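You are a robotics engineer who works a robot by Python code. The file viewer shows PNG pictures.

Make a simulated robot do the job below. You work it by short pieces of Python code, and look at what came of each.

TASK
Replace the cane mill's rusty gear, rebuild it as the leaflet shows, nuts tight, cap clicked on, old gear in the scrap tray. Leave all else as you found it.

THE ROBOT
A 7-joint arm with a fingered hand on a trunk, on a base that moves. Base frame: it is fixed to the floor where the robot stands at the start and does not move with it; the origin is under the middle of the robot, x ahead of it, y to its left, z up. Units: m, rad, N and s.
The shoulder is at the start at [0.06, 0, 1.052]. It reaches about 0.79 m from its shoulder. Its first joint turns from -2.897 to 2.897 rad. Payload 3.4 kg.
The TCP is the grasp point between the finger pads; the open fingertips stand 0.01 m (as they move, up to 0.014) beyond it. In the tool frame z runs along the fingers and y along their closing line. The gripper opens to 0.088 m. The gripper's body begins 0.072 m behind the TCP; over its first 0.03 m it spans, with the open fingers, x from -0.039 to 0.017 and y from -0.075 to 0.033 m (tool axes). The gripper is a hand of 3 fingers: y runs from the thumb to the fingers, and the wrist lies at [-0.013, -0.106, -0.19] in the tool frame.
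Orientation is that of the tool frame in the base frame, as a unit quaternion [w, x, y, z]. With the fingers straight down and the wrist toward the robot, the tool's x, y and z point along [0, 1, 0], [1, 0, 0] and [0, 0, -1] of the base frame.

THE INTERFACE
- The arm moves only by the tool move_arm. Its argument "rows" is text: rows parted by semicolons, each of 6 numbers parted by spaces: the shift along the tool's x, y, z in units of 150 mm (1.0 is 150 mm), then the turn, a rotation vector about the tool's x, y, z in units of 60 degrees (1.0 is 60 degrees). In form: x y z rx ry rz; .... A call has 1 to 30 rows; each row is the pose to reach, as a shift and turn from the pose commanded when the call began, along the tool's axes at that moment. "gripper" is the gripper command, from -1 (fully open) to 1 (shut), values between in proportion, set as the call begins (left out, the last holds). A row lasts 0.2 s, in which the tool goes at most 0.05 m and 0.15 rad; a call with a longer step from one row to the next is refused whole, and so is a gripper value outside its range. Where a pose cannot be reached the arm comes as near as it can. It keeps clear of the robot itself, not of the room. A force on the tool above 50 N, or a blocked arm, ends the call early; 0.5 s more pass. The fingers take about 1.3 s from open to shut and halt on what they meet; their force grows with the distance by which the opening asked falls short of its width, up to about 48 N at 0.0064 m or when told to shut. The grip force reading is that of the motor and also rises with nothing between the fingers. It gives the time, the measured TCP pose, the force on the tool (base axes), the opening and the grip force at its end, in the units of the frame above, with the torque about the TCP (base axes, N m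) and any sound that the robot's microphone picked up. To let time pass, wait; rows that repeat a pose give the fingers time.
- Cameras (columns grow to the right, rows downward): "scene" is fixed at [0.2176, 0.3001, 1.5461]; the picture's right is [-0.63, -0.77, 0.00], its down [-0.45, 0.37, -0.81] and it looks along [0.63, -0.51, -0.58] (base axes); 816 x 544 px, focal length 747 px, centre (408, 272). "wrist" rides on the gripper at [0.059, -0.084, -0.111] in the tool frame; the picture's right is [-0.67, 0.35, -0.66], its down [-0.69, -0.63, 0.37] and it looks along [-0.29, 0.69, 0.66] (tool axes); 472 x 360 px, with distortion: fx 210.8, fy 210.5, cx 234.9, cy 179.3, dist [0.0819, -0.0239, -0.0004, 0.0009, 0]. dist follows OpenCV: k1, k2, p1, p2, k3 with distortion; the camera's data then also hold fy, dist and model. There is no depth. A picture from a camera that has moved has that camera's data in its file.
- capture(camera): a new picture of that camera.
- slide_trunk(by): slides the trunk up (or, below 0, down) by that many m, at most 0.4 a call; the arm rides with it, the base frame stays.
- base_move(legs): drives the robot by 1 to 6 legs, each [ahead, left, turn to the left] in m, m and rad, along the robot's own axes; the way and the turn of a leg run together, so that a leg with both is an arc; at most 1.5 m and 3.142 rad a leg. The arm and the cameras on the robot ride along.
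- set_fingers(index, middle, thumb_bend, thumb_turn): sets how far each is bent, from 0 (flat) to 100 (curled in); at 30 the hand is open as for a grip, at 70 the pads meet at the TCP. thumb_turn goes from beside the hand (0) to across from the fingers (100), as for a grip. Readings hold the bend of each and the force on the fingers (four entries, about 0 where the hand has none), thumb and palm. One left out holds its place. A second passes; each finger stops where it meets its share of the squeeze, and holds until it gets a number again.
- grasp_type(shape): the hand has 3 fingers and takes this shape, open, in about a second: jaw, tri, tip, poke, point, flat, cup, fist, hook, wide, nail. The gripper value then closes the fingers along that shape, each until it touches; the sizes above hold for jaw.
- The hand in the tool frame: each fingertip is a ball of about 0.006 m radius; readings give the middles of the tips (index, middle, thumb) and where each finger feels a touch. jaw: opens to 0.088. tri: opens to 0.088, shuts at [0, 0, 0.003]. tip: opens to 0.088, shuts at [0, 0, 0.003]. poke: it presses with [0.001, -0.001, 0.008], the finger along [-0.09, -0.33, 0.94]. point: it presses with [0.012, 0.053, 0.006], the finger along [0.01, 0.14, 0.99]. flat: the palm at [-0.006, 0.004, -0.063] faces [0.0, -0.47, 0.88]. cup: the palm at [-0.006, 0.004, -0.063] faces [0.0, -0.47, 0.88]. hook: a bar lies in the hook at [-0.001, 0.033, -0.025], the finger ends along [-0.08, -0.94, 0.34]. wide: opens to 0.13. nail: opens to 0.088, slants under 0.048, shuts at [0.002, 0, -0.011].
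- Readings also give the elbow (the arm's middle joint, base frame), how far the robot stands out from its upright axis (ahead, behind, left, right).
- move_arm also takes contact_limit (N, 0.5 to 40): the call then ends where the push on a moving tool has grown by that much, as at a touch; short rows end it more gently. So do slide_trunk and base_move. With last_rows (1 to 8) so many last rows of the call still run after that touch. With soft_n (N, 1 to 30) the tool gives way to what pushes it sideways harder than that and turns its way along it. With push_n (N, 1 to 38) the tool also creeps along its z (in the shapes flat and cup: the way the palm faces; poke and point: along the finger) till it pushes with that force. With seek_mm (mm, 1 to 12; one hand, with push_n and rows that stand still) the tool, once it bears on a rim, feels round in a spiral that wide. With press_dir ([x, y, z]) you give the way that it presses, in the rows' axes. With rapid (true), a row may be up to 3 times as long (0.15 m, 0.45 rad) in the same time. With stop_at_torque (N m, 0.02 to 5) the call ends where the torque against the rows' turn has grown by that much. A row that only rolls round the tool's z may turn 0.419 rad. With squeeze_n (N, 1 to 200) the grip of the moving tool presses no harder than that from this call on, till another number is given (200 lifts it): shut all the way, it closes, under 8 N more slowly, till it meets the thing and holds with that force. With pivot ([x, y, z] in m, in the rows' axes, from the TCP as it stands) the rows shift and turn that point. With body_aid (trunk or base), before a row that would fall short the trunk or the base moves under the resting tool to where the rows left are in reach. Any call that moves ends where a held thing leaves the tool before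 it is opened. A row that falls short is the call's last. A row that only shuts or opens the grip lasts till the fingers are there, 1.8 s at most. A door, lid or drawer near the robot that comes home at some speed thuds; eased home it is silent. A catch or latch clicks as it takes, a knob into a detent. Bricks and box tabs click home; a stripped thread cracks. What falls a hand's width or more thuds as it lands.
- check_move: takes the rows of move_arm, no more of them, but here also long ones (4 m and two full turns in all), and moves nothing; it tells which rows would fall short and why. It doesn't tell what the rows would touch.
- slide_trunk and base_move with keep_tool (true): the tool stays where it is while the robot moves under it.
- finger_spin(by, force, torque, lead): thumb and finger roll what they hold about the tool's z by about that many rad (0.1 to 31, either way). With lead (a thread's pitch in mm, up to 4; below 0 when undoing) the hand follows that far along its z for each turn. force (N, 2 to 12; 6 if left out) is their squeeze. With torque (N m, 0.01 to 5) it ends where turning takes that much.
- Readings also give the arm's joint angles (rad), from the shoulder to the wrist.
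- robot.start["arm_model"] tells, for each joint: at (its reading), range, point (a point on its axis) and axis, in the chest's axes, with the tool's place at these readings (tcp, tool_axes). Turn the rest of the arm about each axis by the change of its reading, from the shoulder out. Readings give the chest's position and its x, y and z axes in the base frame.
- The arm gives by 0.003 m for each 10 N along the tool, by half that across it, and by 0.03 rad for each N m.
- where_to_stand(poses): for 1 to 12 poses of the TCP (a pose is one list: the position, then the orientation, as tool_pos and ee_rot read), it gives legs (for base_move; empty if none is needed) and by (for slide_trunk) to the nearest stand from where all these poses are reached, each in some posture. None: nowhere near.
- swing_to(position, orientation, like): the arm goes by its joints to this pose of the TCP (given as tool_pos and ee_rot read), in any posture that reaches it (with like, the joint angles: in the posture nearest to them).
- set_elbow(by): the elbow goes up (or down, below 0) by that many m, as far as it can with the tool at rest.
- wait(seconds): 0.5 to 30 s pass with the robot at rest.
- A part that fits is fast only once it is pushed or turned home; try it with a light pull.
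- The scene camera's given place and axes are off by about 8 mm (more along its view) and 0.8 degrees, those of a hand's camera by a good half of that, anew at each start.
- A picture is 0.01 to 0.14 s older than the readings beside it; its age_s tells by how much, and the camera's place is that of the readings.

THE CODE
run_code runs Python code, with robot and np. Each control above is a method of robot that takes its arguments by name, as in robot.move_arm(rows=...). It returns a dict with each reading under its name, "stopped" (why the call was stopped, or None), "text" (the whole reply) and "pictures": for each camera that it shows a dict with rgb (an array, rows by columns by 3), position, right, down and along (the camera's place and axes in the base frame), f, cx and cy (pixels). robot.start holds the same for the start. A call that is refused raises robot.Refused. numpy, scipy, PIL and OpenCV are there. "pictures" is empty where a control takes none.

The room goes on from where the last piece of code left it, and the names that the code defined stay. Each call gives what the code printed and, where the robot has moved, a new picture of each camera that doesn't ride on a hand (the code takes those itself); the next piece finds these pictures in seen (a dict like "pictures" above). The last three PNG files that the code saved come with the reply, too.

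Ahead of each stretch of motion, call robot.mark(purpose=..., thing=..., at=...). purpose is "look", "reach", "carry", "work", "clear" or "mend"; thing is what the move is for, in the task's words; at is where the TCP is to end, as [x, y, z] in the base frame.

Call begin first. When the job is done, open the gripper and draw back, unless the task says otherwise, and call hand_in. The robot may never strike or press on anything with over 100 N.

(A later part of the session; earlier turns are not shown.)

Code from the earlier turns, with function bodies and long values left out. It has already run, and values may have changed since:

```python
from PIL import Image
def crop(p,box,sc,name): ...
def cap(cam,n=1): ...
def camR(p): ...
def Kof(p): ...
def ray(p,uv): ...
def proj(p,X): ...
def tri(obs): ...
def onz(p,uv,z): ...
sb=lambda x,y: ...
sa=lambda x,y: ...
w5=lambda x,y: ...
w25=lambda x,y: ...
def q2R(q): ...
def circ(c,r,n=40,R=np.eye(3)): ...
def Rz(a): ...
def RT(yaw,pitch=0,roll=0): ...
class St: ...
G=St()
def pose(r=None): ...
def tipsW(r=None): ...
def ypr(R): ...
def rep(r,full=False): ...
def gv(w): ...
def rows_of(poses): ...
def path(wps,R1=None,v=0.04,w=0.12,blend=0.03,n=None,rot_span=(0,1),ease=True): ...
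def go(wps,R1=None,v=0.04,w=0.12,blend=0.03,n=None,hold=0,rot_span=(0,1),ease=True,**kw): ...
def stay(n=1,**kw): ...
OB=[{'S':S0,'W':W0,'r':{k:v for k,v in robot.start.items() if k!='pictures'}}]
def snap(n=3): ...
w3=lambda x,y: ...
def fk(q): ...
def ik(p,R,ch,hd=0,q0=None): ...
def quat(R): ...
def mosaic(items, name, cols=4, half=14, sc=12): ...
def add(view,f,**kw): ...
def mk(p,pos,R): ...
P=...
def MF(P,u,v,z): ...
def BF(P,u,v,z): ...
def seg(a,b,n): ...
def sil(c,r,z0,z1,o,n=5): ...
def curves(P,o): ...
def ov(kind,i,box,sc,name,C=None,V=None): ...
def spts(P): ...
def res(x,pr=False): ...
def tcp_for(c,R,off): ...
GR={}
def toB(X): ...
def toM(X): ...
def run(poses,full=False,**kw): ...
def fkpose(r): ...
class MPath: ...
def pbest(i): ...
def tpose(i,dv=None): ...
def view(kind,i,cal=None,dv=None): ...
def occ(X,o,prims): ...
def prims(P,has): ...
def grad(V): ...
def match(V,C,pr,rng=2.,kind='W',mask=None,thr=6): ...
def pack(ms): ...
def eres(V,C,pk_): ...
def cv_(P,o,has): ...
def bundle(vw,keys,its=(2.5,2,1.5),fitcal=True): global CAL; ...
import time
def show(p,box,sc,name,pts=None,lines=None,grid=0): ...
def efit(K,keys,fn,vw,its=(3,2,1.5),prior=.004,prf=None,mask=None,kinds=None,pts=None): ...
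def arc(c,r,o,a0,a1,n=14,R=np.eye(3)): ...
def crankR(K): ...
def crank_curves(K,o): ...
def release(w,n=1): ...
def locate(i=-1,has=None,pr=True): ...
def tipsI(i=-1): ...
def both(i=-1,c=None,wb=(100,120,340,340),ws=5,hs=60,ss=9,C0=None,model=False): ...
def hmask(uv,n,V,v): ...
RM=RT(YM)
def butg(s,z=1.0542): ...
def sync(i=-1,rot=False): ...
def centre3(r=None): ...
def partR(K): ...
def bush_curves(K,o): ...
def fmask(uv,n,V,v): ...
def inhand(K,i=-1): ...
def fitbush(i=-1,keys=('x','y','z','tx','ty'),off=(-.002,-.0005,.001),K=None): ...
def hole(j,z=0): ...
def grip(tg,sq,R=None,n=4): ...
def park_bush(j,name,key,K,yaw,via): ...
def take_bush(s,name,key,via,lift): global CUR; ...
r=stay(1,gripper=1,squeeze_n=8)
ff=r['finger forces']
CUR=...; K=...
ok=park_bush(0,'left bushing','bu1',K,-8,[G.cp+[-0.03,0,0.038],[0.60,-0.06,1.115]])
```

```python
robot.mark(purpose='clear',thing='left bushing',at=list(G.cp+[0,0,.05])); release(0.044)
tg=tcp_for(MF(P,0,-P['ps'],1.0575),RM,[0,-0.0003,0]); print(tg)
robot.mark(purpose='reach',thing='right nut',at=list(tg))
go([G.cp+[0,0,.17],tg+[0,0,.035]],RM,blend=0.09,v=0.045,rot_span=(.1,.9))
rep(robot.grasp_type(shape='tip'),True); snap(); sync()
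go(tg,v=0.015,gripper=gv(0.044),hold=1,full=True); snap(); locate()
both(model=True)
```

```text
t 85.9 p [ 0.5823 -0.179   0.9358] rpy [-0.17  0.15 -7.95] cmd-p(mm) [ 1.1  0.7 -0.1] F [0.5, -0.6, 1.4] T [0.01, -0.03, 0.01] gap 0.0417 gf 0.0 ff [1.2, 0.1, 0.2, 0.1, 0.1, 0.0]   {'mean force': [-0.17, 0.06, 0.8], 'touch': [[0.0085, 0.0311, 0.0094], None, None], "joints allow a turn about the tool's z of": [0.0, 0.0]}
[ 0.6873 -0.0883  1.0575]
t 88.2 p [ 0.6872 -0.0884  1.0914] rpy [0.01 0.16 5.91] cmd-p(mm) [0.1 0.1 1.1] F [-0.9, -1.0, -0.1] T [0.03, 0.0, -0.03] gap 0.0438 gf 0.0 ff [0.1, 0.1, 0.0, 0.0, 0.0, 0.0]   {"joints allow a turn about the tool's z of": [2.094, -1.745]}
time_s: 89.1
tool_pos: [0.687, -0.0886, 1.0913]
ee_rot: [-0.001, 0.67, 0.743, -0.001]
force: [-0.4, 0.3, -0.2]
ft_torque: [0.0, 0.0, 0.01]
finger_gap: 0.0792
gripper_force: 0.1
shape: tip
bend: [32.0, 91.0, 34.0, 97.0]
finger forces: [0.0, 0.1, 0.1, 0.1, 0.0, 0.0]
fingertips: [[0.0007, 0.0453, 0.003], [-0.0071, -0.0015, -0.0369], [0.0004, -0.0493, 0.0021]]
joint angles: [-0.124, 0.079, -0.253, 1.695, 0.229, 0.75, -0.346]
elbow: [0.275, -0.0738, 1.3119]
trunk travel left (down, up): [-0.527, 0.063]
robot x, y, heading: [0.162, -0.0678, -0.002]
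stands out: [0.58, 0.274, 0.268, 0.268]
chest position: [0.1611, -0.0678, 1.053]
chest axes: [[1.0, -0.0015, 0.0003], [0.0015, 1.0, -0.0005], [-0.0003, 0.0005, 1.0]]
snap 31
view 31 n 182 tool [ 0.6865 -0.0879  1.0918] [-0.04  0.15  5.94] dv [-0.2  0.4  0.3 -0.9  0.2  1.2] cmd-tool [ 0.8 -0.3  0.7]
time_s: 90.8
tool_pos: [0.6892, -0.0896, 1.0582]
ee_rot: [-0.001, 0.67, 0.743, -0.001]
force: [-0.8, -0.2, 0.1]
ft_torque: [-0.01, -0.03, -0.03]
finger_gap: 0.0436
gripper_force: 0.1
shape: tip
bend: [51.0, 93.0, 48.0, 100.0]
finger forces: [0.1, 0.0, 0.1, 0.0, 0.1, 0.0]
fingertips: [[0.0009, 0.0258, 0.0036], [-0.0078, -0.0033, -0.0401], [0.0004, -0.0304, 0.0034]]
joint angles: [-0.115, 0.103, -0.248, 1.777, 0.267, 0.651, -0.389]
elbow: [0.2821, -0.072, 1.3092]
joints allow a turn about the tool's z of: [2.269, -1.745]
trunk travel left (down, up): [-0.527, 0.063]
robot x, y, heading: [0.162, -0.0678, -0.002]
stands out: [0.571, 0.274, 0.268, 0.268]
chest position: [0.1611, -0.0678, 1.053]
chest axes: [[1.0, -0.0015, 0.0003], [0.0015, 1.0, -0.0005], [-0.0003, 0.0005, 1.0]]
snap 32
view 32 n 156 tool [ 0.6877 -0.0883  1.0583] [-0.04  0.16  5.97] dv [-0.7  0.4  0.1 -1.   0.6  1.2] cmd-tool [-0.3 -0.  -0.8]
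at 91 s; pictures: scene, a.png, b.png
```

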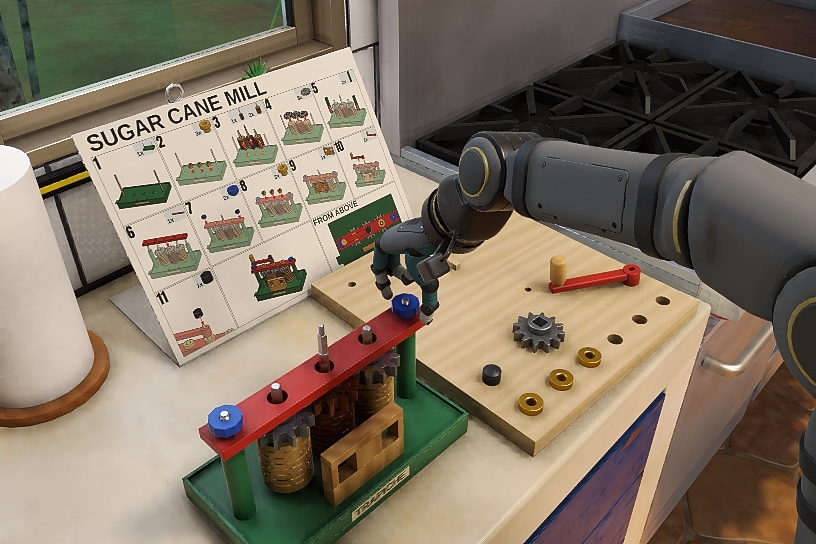

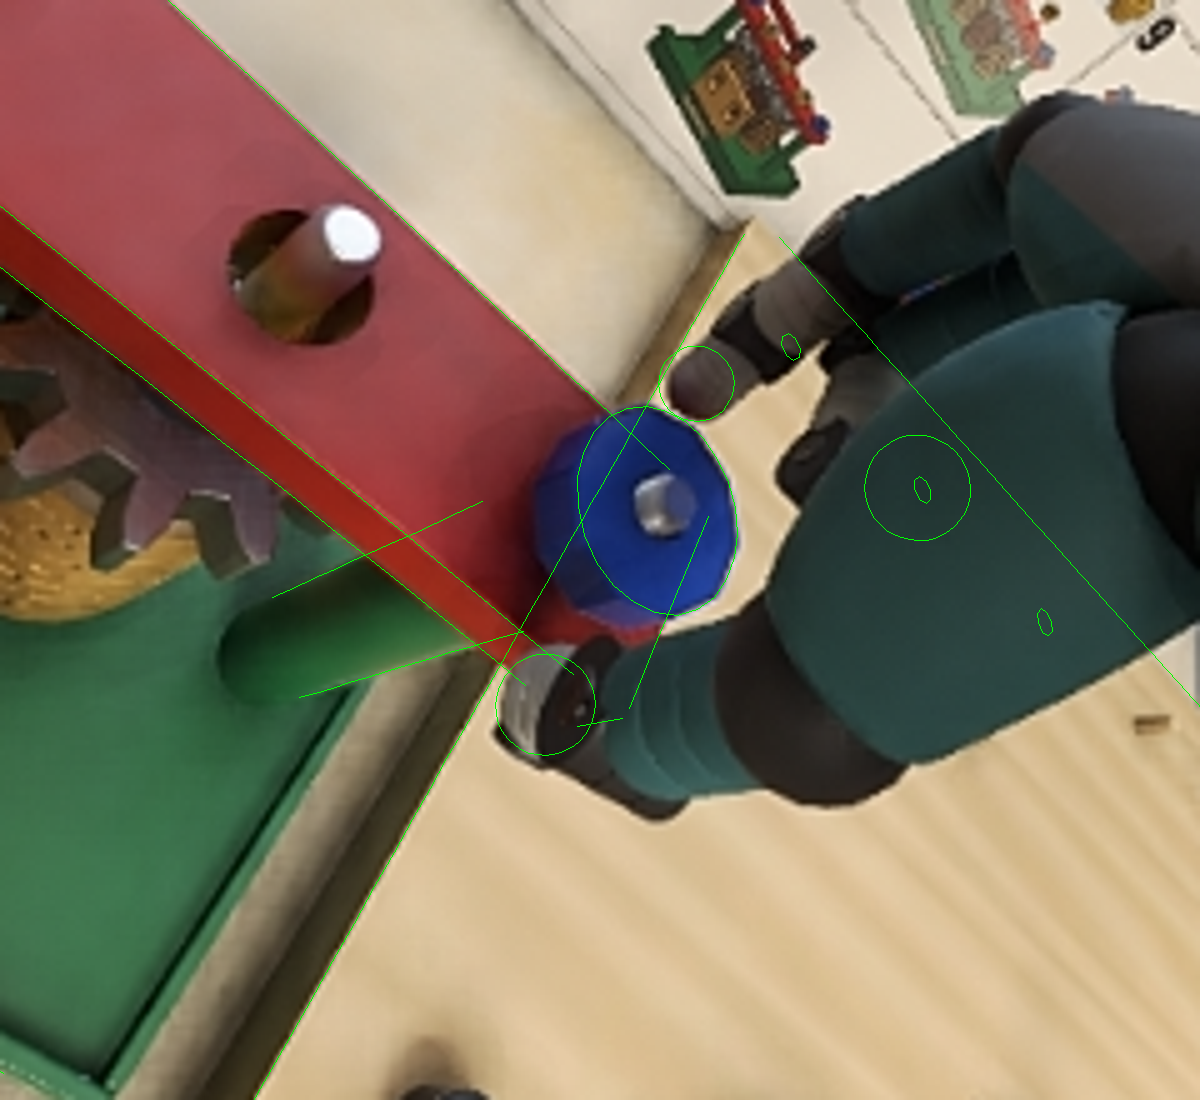

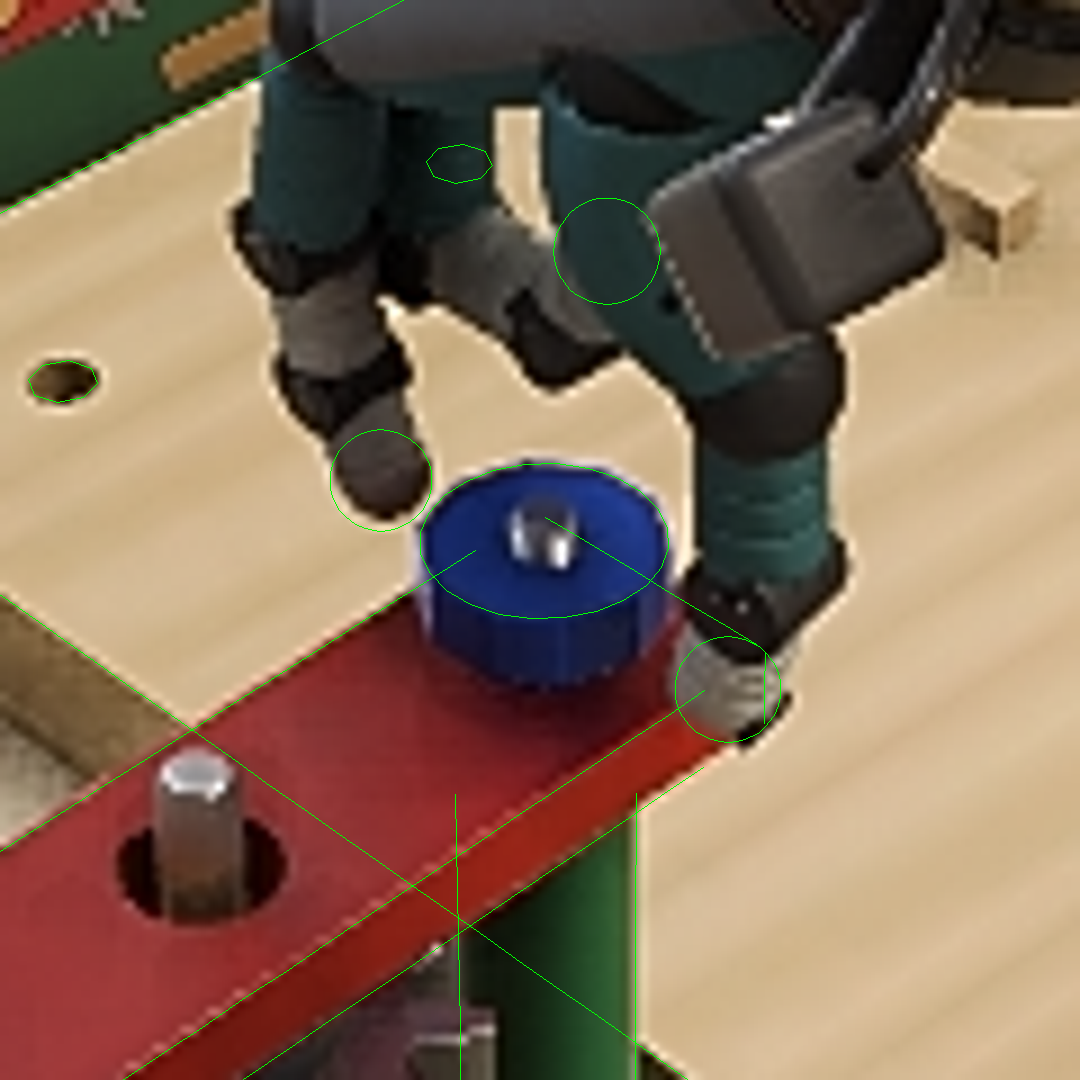

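```python
NT=dict(R=.0150,h=.0105,tx=0.,ty=0.,a=0.)
def nut_curves(K,o):
    R=partR(K); c=np.array([K['x'],K['y'],K['z']]); C={}; an=K['a']+np.arange(11)*np.pi/5; Vv=np.stack([K['R']*np.cos(an),K['R']*np.sin(an),0*an],1)@R.T+c; ax=R[:,2]
    for j in range(10):
        C['t%d_'%j]=seg(Vv[j],Vv[j+1],6); m=(Vv[j]+Vv[j+1])/2
        if (m-c)@(o-m)>0 or K.get('allb'): C['b%d_'%j]=seg(Vv[j],Vv[j+1],6)-ax*K['h']
    return C
def fitnut(i,c,keys=('x','y','z','a'),a=None,vw='SW',tilt=(0,0)):
    i=i%len(OB); best=None
    for a0 in ([a] if a is not None else np.arange(4)*np.pi/20):
        K=dict(NT,x=c[0],y=c[1],z=c[2],a=a0,tx=tilt[0],ty=tilt[1]); 
        def fn(K,o,K0=dict(K)):
            C=nut_curves(dict(K,allb=1),o); vis=nut_curves(K0,o); return {k:C[k] for k in vis}
        import io,contextlib
        with contextlib.redirect_stdout(io.StringIO()): K=efit(K,list(keys),fn,[(k,i) for k in vw],its=(3,2,1.5),prior=dict(a=.3,tx=.08,ty=.08),kinds='S',mask=fmask)
        sc=0
        for k in vw:
            V=view(k,i); C=fn(K,V['position']); M=pack(match(V,C,None,1.5,'S',lambda uv,n:fmask(uv,n,V,(k,i)))); r=eres(V,C,M)/M[3]; sc+=(M[3]*np.exp(-(r/.35)**2)).sum()
        if best is None or sc>best[0]: best=(sc,K)
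    K=best[1]; print('nut',round(best[0],1),{k:round(K[k],4) for k in keys},'ang',round(np.degrees(K['a'])%36,1)); return K
K=fitnut(32,MF(P,0,-P['ps'],P['nz']),keys=('x','y','z','a','R','h')); NT.update(R=K['R'],h=K['h']); NUT0=K
robot.mark(purpose='work',thing='right nut',at=list(G.cp))
r=robot.finger_spin(by=-3.14,force=10,lead=-2); rep(r,True); snap(); locate()
K=fitnut(-1,MF(P,0,-P['ps'],P['nz']+.0005))
both(C0=lambda o:nut_curves(K,o),wb=(150,170,290,290),ws=9,hs=35,ss=14)
```

```text
nut 100.5 {'x': 0.6862, 'y': -0.0878, 'z': 1.0605, 'a': 0.1164, 'R': 0.0148, 'h': 0.0096} ang 6.7
time_s: 109.8
tool_pos: [0.6878, -0.0884, 1.0596]
ee_rot: [0.004, 0.207, 0.978, 0.001]
force: [0.1, -0.6, -1.1]
mean force: [-0.22, 0.09, 0.1]
ft_torque: [-0.01, -0.02, 0.02]
finger_gap: 0.031
gripper_force: 0.1
shape: tip
bend: [55.0, 93.0, 55.0, 100.0]
finger forces: [0.1, 0.0, 0.0, 0.0, 0.1, 0.1]
fingertips: [[0.0006, 0.0216, 0.0047], [-0.0078, -0.0033, -0.0401], [0.0, -0.0229, 0.0018]]
joint angles: [0.208, 0.431, -0.086, 1.339, 0.702, 1.335, -1.597]
elbow: [0.3553, -0.0981, 1.2763]
trunk travel left (down, up): [-0.527, 0.063]
robot x, y, heading: [0.162, -0.0678, -0.002]
stands out: [0.559, 0.274, 0.268, 0.268]
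chest position: [0.1613, -0.0679, 1.053]
chest axes: [[1.0, -0.0015, 0.0001], [0.0015, 1.0, -0.0004], [-0.0001, 0.0004, 1.0]]
fingers rolled: -3.142
strokes: 2
snap 33
view 33 n 282 tool [ 0.6871 -0.0877  1.0586] [-0.49 -0.23 66.09] dv [-0.1  0.2 -0.4 -0.4 -1.4  0.1] cmd-tool [ 0.3 -0.6 -1.1]
nut 84.2 {'x': 0.6867, 'y': -0.0883, 'z': 1.0605, 'a': 0.0539} ang 3.1
at 110 s; pictures: scene, a.png, b.png
```

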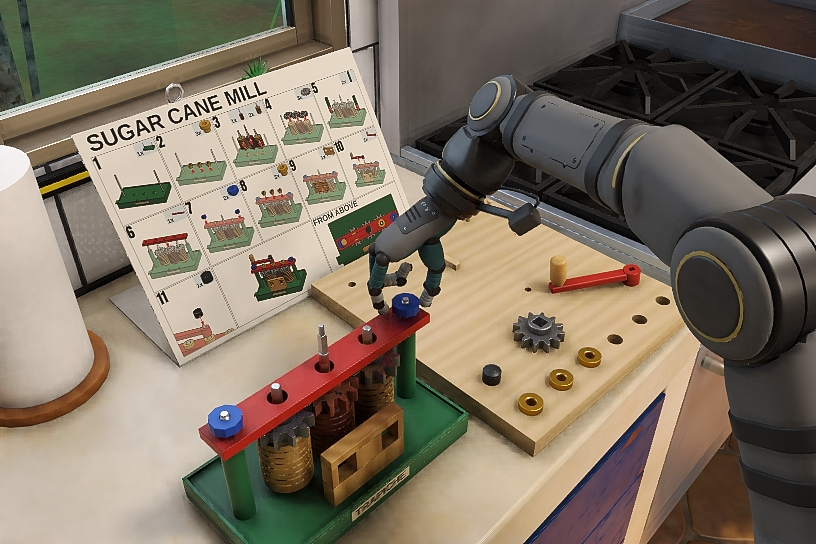

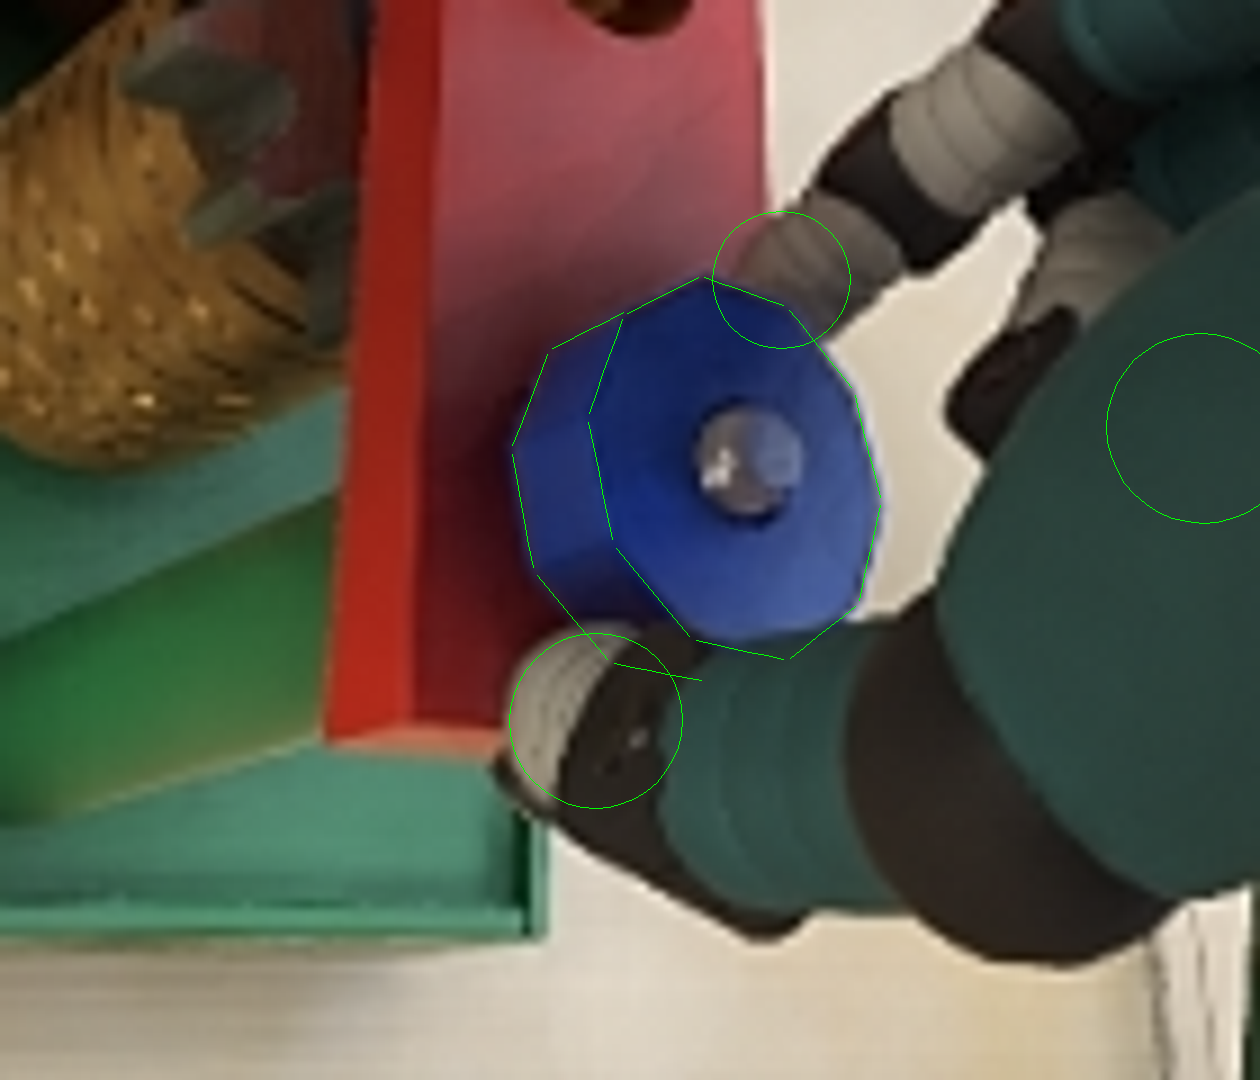

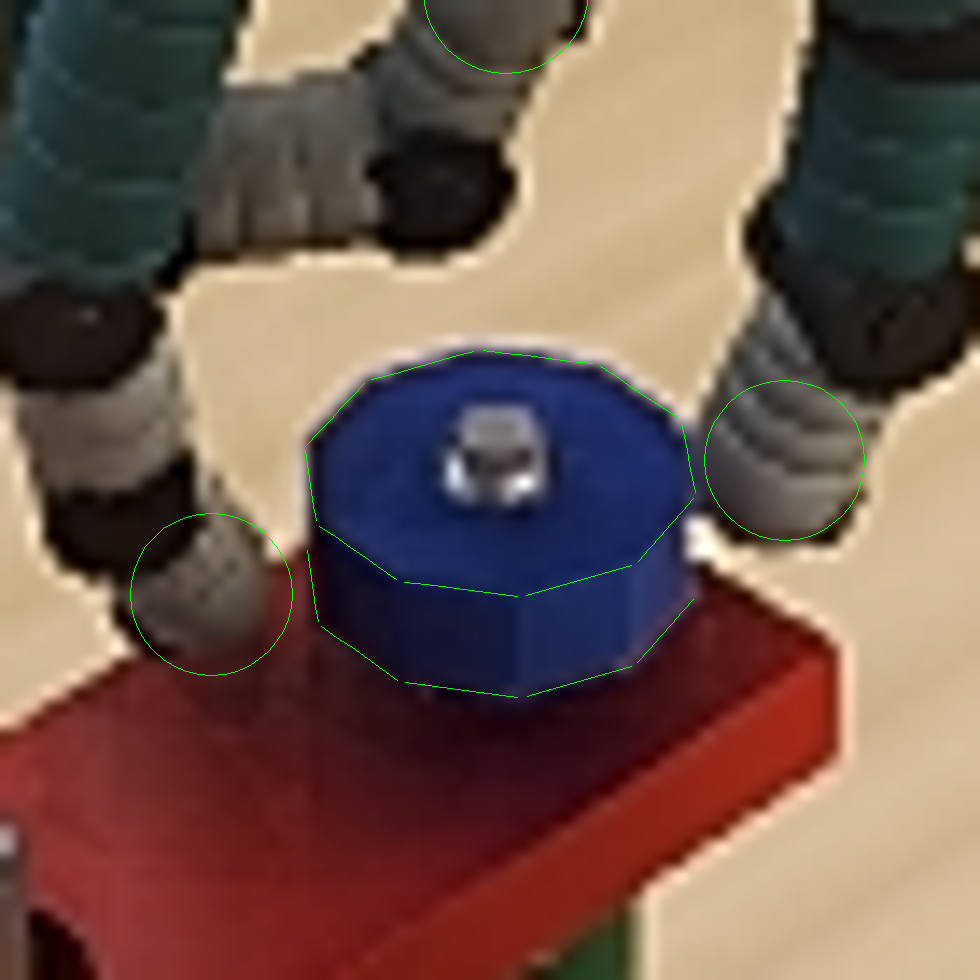

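```python
G.cR=RT(66.2)
c=MF(P,0,-P['ps'],P['nz'])
for i in (30,32,33):
    K=fitnut(i,[0.6866,-0.0881,1.0602],keys=('z','a'),vw='S')
for i in (32,33):
    K=fitnut(i,[0.6866,-0.0881,1.0602],keys=('x','y','z','a'),vw='W')
M=Image.new('RGB',(1500,600))
for j,i in enumerate((30,32,33)): M.paste(show(OB[i]['S'],(388,284,424,327),13.8,None),(j*500,0))
M.save('a.png')
```

```text
nut 60.2 {'z': 1.0602, 'a': 0.0894} ang 5.1
nut 52.1 {'z': 1.0601, 'a': 0.1149} ang 6.6
nut 51.3 {'z': 1.0608, 'a': 0.0319} ang 1.8
nut 49.1 {'x': 0.6863, 'y': -0.0878, 'z': 1.0604, 'a': 0.1152} ang 6.6
nut 41.3 {'x': 0.6857, 'y': -0.0892, 'z': 1.0618, 'a': 0.0387} ang 2.2
at 110 s; pictures: a.png
```

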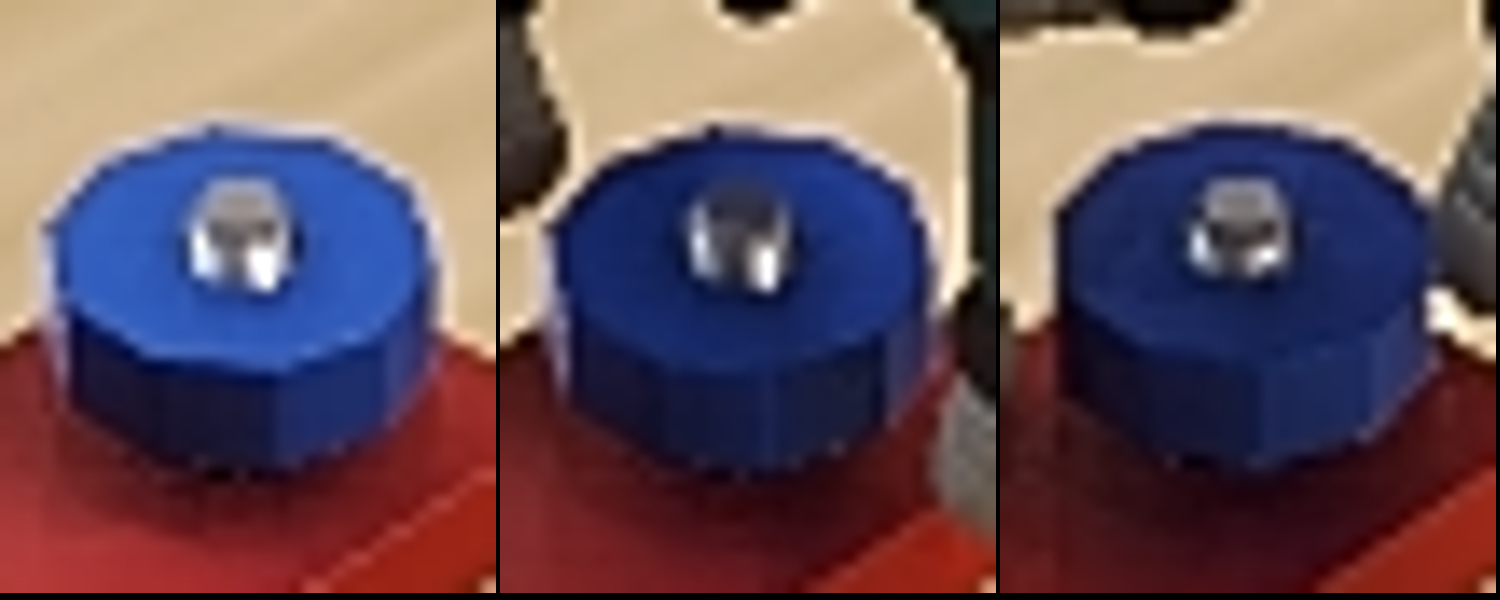

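```python
t=time.time()
r=robot.finger_spin(by=-18.85,force=8,lead=-2); rep(r,True); G.cp,G.cR=pose(r); snap(); p,R=sync(); print(time.time()-t)
K=fitnut(-1,[0.6866,-0.0881,p[2]+.002],keys=('x','y','z','a'))
both(C0=lambda o:nut_curves(K,o),wb=(150,170,290,290),ws=9,hs=35,ss=14)
```

```text
time_s: 184.4
tool_pos: [0.686, -0.0884, 1.0649]
ee_rot: [0.009, -0.049, 0.999, 0.003]
force: [0.1, 0.1, 0.7]
mean force: [0.01, -0.36, -0.04]
ft_torque: [0.0, 0.01, 0.04]
finger_gap: 0.0332
gripper_force: 0.1
shape: tip
bend: [53.0, 93.0, 55.0, 100.0]
finger forces: [0.1, 0.1, 0.0, 0.0, 0.1, 0.1]
fingertips: [[-0.0011, 0.0234, 0.0036], [-0.0078, -0.0033, -0.0401], [0.0002, -0.0237, 0.0026]]
joint angles: [0.309, 0.674, 0.11, 0.953, 0.559, 1.707, -1.869]
elbow: [0.404, -0.1221, 1.2371]
trunk travel left (down, up): [-0.527, 0.063]
robot x, y, heading: [0.162, -0.0678, -0.002]
stands out: [0.588, 0.274, 0.268, 0.268]
chest position: [0.1615, -0.068, 1.053]
chest axes: [[1.0, -0.0015, 0.0], [0.0015, 1.0, -0.0003], [0.0, 0.0003, 1.0]]
fingers rolled: -16.232
strokes: 6
snap 34
view 34 n 218 tool [ 0.6857 -0.089   1.0638] [-1.1  -0.37 95.63] dv [ 0.1  0.2 -0.2  0.3 -1.1 -0. ] cmd-tool [0.3 0.6 1.1]
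182.42155122756958
nut 71.5 {'x': 0.6868, 'y': -0.0886, 'z': 1.0636, 'a': 0.3672} ang 21.0
at 184 s; pictures: scene, a.png, b.png
```

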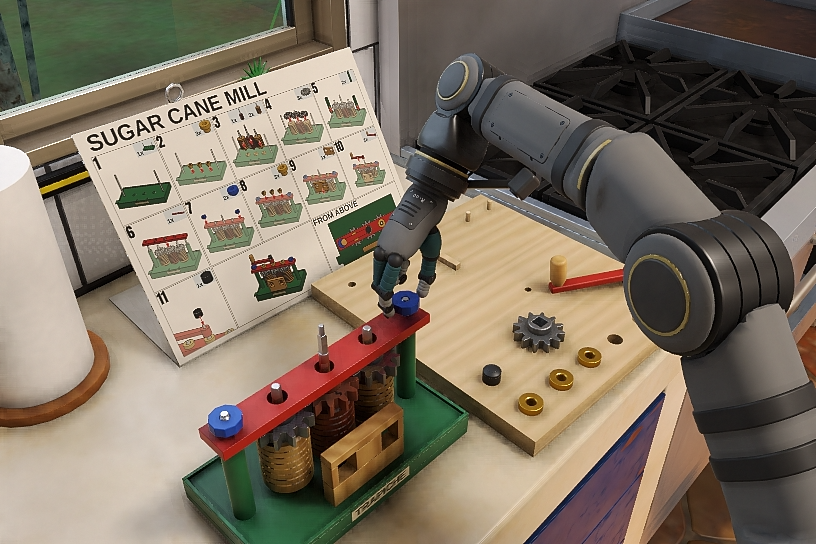

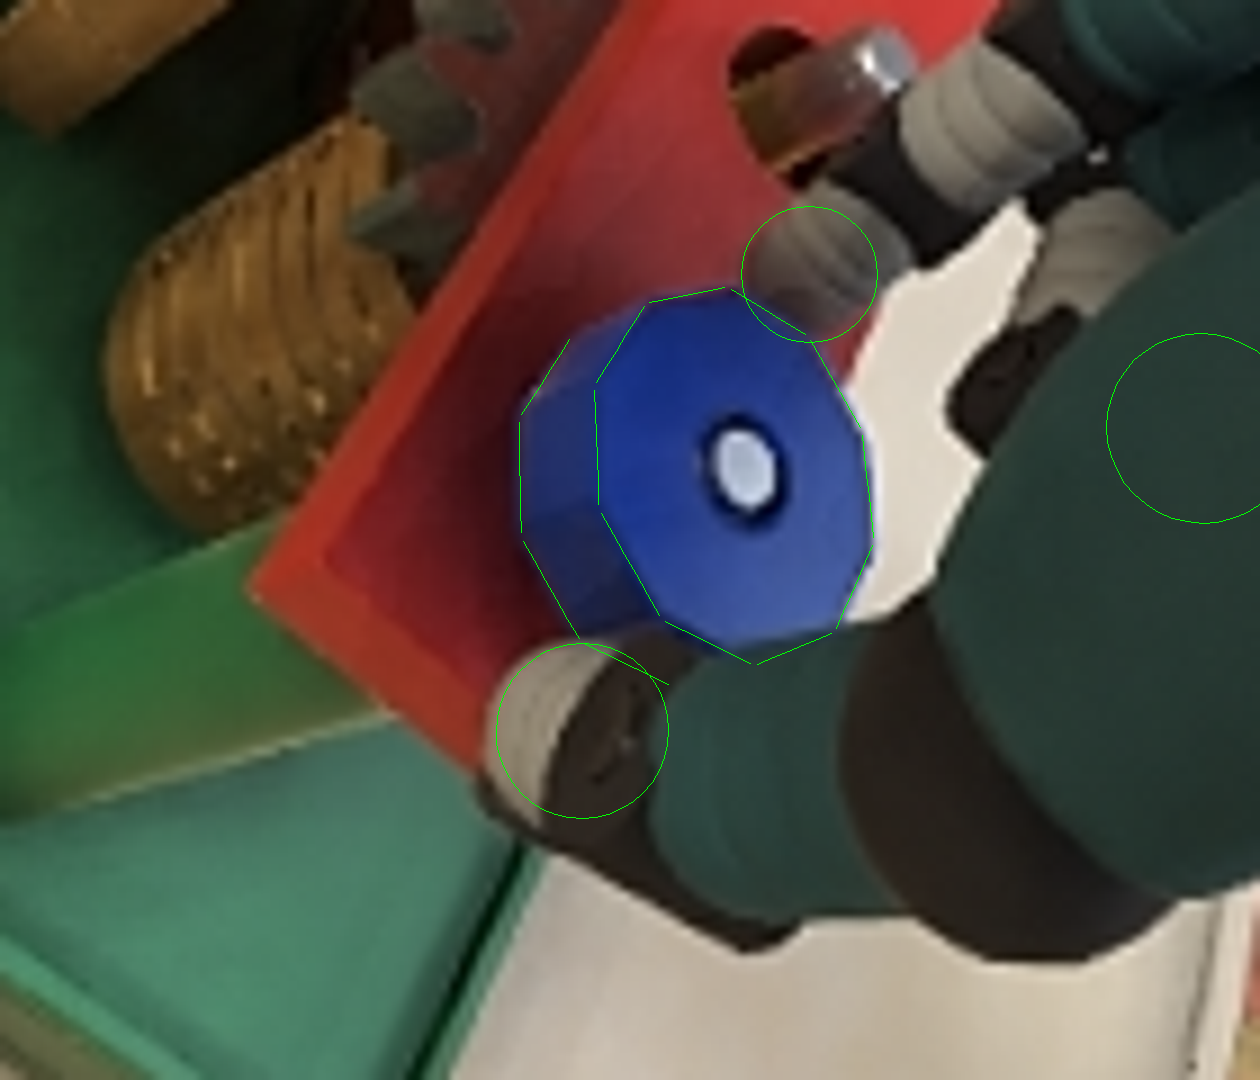

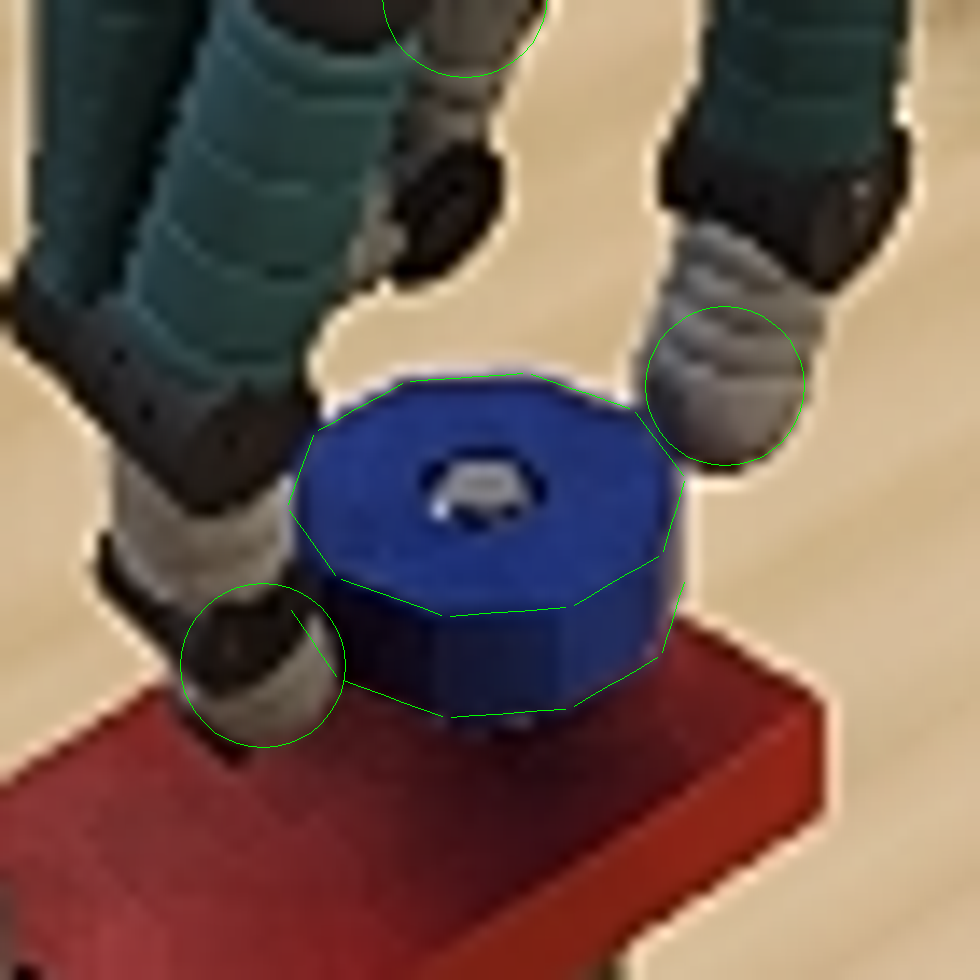

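```python
G.cp,G.cR=tpose(34); G.cp=G.cp.copy()
go([0.6866,-0.0881,1.0620],RT(95.6),n=2)
r=robot.finger_spin(by=-16,force=8,lead=-1.25); rep(r,True); G.cp,G.cR=pose(r); snap(); p,R=sync(); G.cR=R
K=fitnut(-1,[0.6866,-0.0881,p[2]+.0015],keys=('x','y','z','a'))
both(C0=lambda o:nut_curves(K,o),wb=(150,170,290,290),ws=9,hs=35,ss=14)
```

```text
t 185.2 p [ 0.6872 -0.088   1.0618] rpy [ 0.11 -0.01 95.62] cmd-p(mm) [-0.6 -0.1  0.2] F [0.0, -0.4, -0.3] T [0.04, -0.03, -0.01] gap 0.0332 gf 0.2 ff [0.0, 0.0, 0.1, 0.1, 0.0, 0.0]   {"joints allow a turn about the tool's z of": [3.84, -0.175]}
time_s: 244.2
tool_pos: [0.6875, -0.0879, 1.071]
ee_rot: [0.002, 0.038, 0.999, -0.002]
force: [-1.0, 0.4, -1.1]
ft_torque: [-0.03, -0.05, 0.03]
finger_gap: 0.0232
gripper_force: 7.8
shape: tip
bend: [59.0, 100.0, 59.0, 100.0]
finger forces: [8.0, 0.0, 0.0, 0.0, 7.7, 0.1]
fingertips: [[-0.0004, 0.0168, 0.0028], [-0.0084, -0.0019, -0.0494], [0.0012, -0.0191, 0.0025]]
touch: [[-0.0004, 0.0136, 0.0033], -, [0.0, -0.015, 0.002]]
joint angles: [0.325, 0.6, 0.112, 1.042, 0.571, 1.604, -1.735]
elbow: [0.3891, -0.1211, 1.2492]
trunk travel left (down, up): [-0.527, 0.063]
robot x, y, heading: [0.162, -0.0678, -0.002]
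stands out: [0.577, 0.274, 0.269, 0.268]
chest position: [0.1614, -0.0679, 1.053]
chest axes: [[1.0, -0.0014, 0.0001], [0.0014, 1.0, -0.0004], [-0.0001, 0.0004, 1.0]]
fingers rolled: -12.392
strokes: 5
stopped: it has come off its thread and is still held
snap 35
view 35 n 284 tool [ 0.6871 -0.0892  1.0711] [-0.37  0.23 85.59] dv [ 0.2 -0.5 -0.3 -0.4 -2.3  0.1] cmd-tool [ 0.4  1.3 -0.1]
nut 66.5 {'x': 0.6873, 'y': -0.089, 'z': 1.0714, 'a': 0.1364} ang 7.8
at 244 s; pictures: scene, a.png, b.png
```

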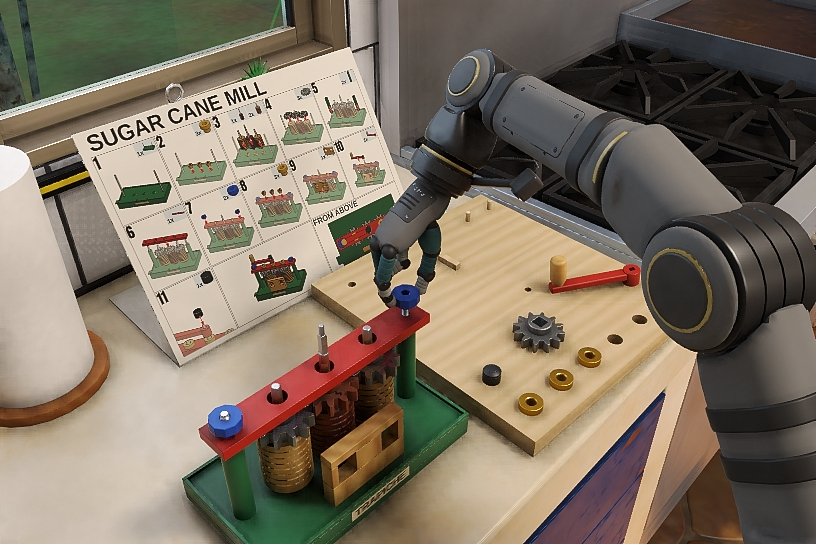

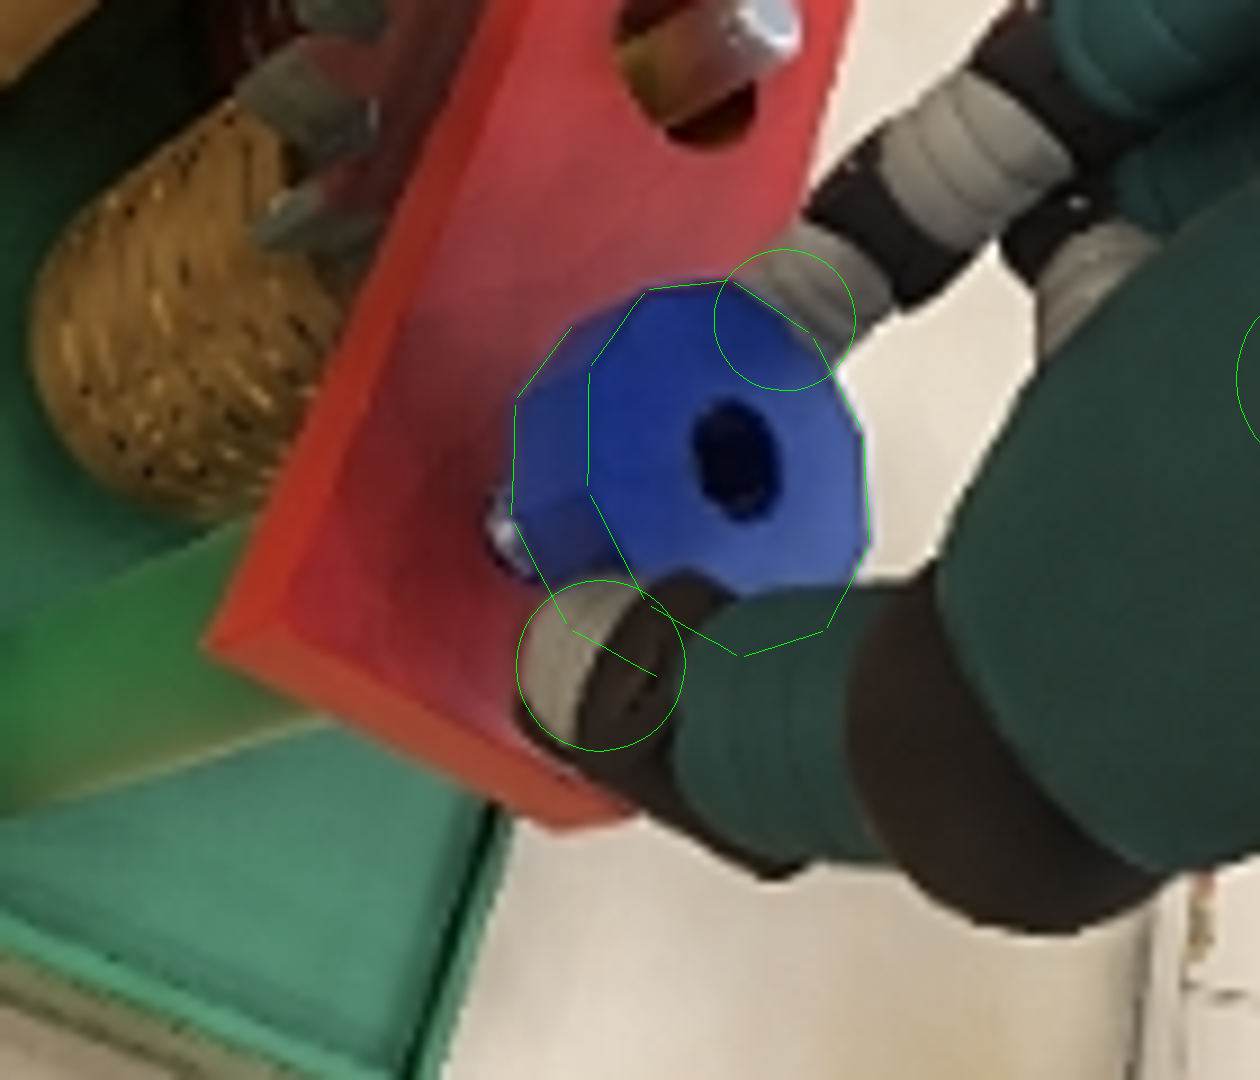

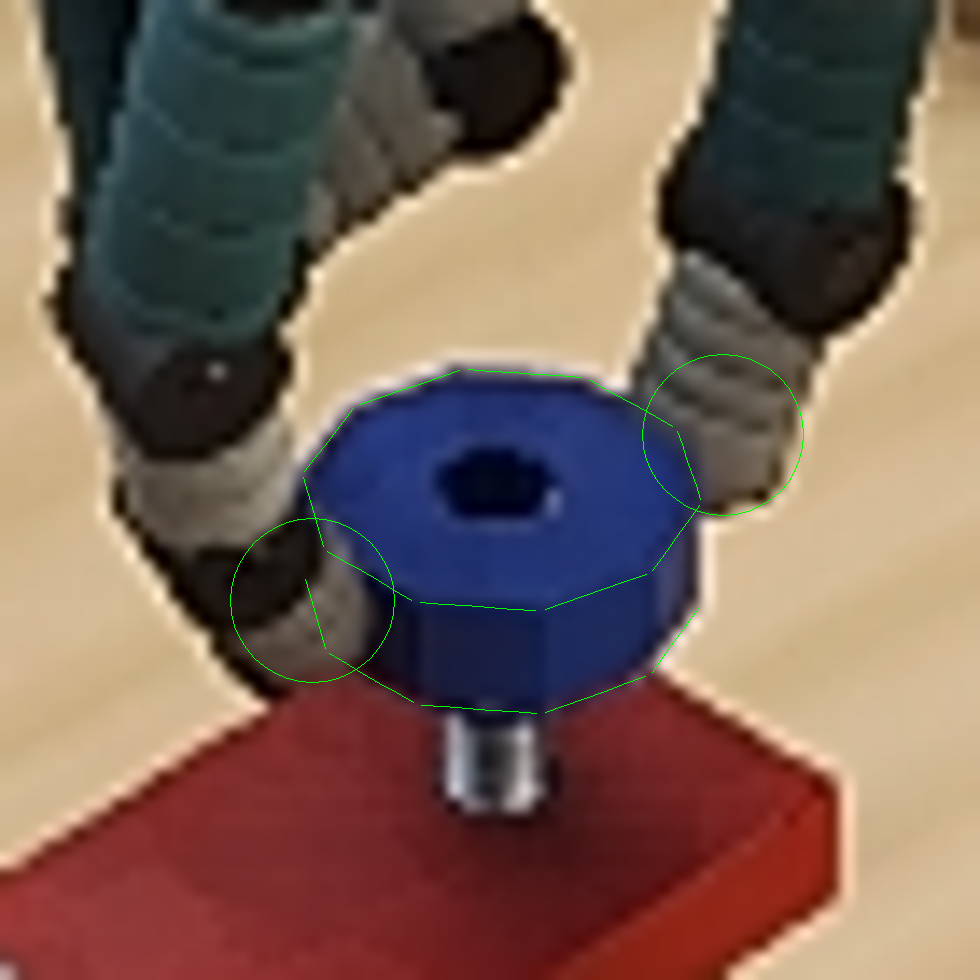

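```python
CUR=CUR-{'nut-1'}
GR['nut-1']=dict(i=35,K=K)
Rp=RT(20); tg=BF(P,0.122,0.006,P['bz']+0.0162); print(tg)
robot.mark(purpose='carry',thing='right nut',at=list(tg))
go(G.cp+[0,0,.02],RT(85.6),v=0.008,ease=False,contact_limit=5)
if not G.r['stopped']:
    go([tg+[0,0,0.16],tg+[0,0,0.007]],Rp,blend=0.05,v=0.035,rot_span=(0,.75))
    go(tg+[0,0,-0.004],v=0.004,ease=False,contact_limit=2.5)
snap(); p,R=locate()
K=fitnut(-1,p+[0,0,.0005],keys=('x','y','z','a','tx','ty'))
both(C0=lambda o:nut_curves(K,o),wb=(150,170,290,290),ws=9,hs=35,ss=14)
```

```text
[ 0.7026 -0.1668  0.941 ]
t 245.5 p [ 0.6874 -0.0879  1.0911] rpy [ 0.23  0.01 85.53] cmd-p(mm) [-0.3 -1.3  0. ] F [-0.7, 0.1, 0.4] T [0.0, 0.02, 0.03] gap 0.0237 gf 8.3 ff [7.7, 0.0, 0.0, 0.0, 7.8, 0.0]   {'touch': [[0.0002, 0.0134, 0.003], None, [0.0001, -0.0152, 0.0021]], "joints allow a turn about the tool's z of": [3.491, -0.349]}
t 249.5 p [ 0.7031 -0.1655  0.9472] rpy [ 0.    0.   19.95] cmd-p(mm) [-0.5 -1.3  0.8] F [0.4, -0.1, 0.1] T [-0.04, -0.02, 0.03] gap 0.0233 gf 8.1 ff [7.9, 0.1, 0.0, 0.0, 7.9, 0.1]   {'touch': [[0.0007, 0.0137, 0.0029], None, [-0.0004, -0.0148, 0.0017]], "joints allow a turn about the tool's z of": [2.793, -1.571]}
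t 250.9 p [ 0.7017 -0.1661  0.9404] rpy [ 0.    0.   19.95] cmd-p(mm) [ 0.9 -0.7  0. ] F [0.1, 0.2, 0.1] T [0.03, -0.02, -0.03] gap 0.0233 gf 8.1 ff [8.5, 0.0, 0.0, 0.0, 8.3, 0.0] STOP stopped in row 3: the force on the tool changed by as much as was asked; the commanded pose now lies on the row's line, as far along as the tool got {'touch': [[-0.0004, 0.0141, 0.0038], None, [-0.0012, -0.0149, 0.0018]], "joints allow a turn about the tool's z of": [2.793, -1.571], 'stopped in row 3': "the force on the tool changed by as much as was asked; the commanded pose now lies on the row's line, as far along as the tool got"}
snap 36
view 36 n 64 tool [ 0.7018 -0.1656  0.9407] [-0.01  0.03 19.92] dv [ 0.1  0.2 -0.2 -0.5 -0.2  0.4] cmd-tool [ 0.8 -1.2 -0.3]
nut 75.5 {'x': 0.7024, 'y': -0.1661, 'z': 0.9407, 'a': 0.291, 'tx': -0.0221, 'ty': -0.0094} ang 16.7
at 251 s; pictures: scene, a.png, b.png
```

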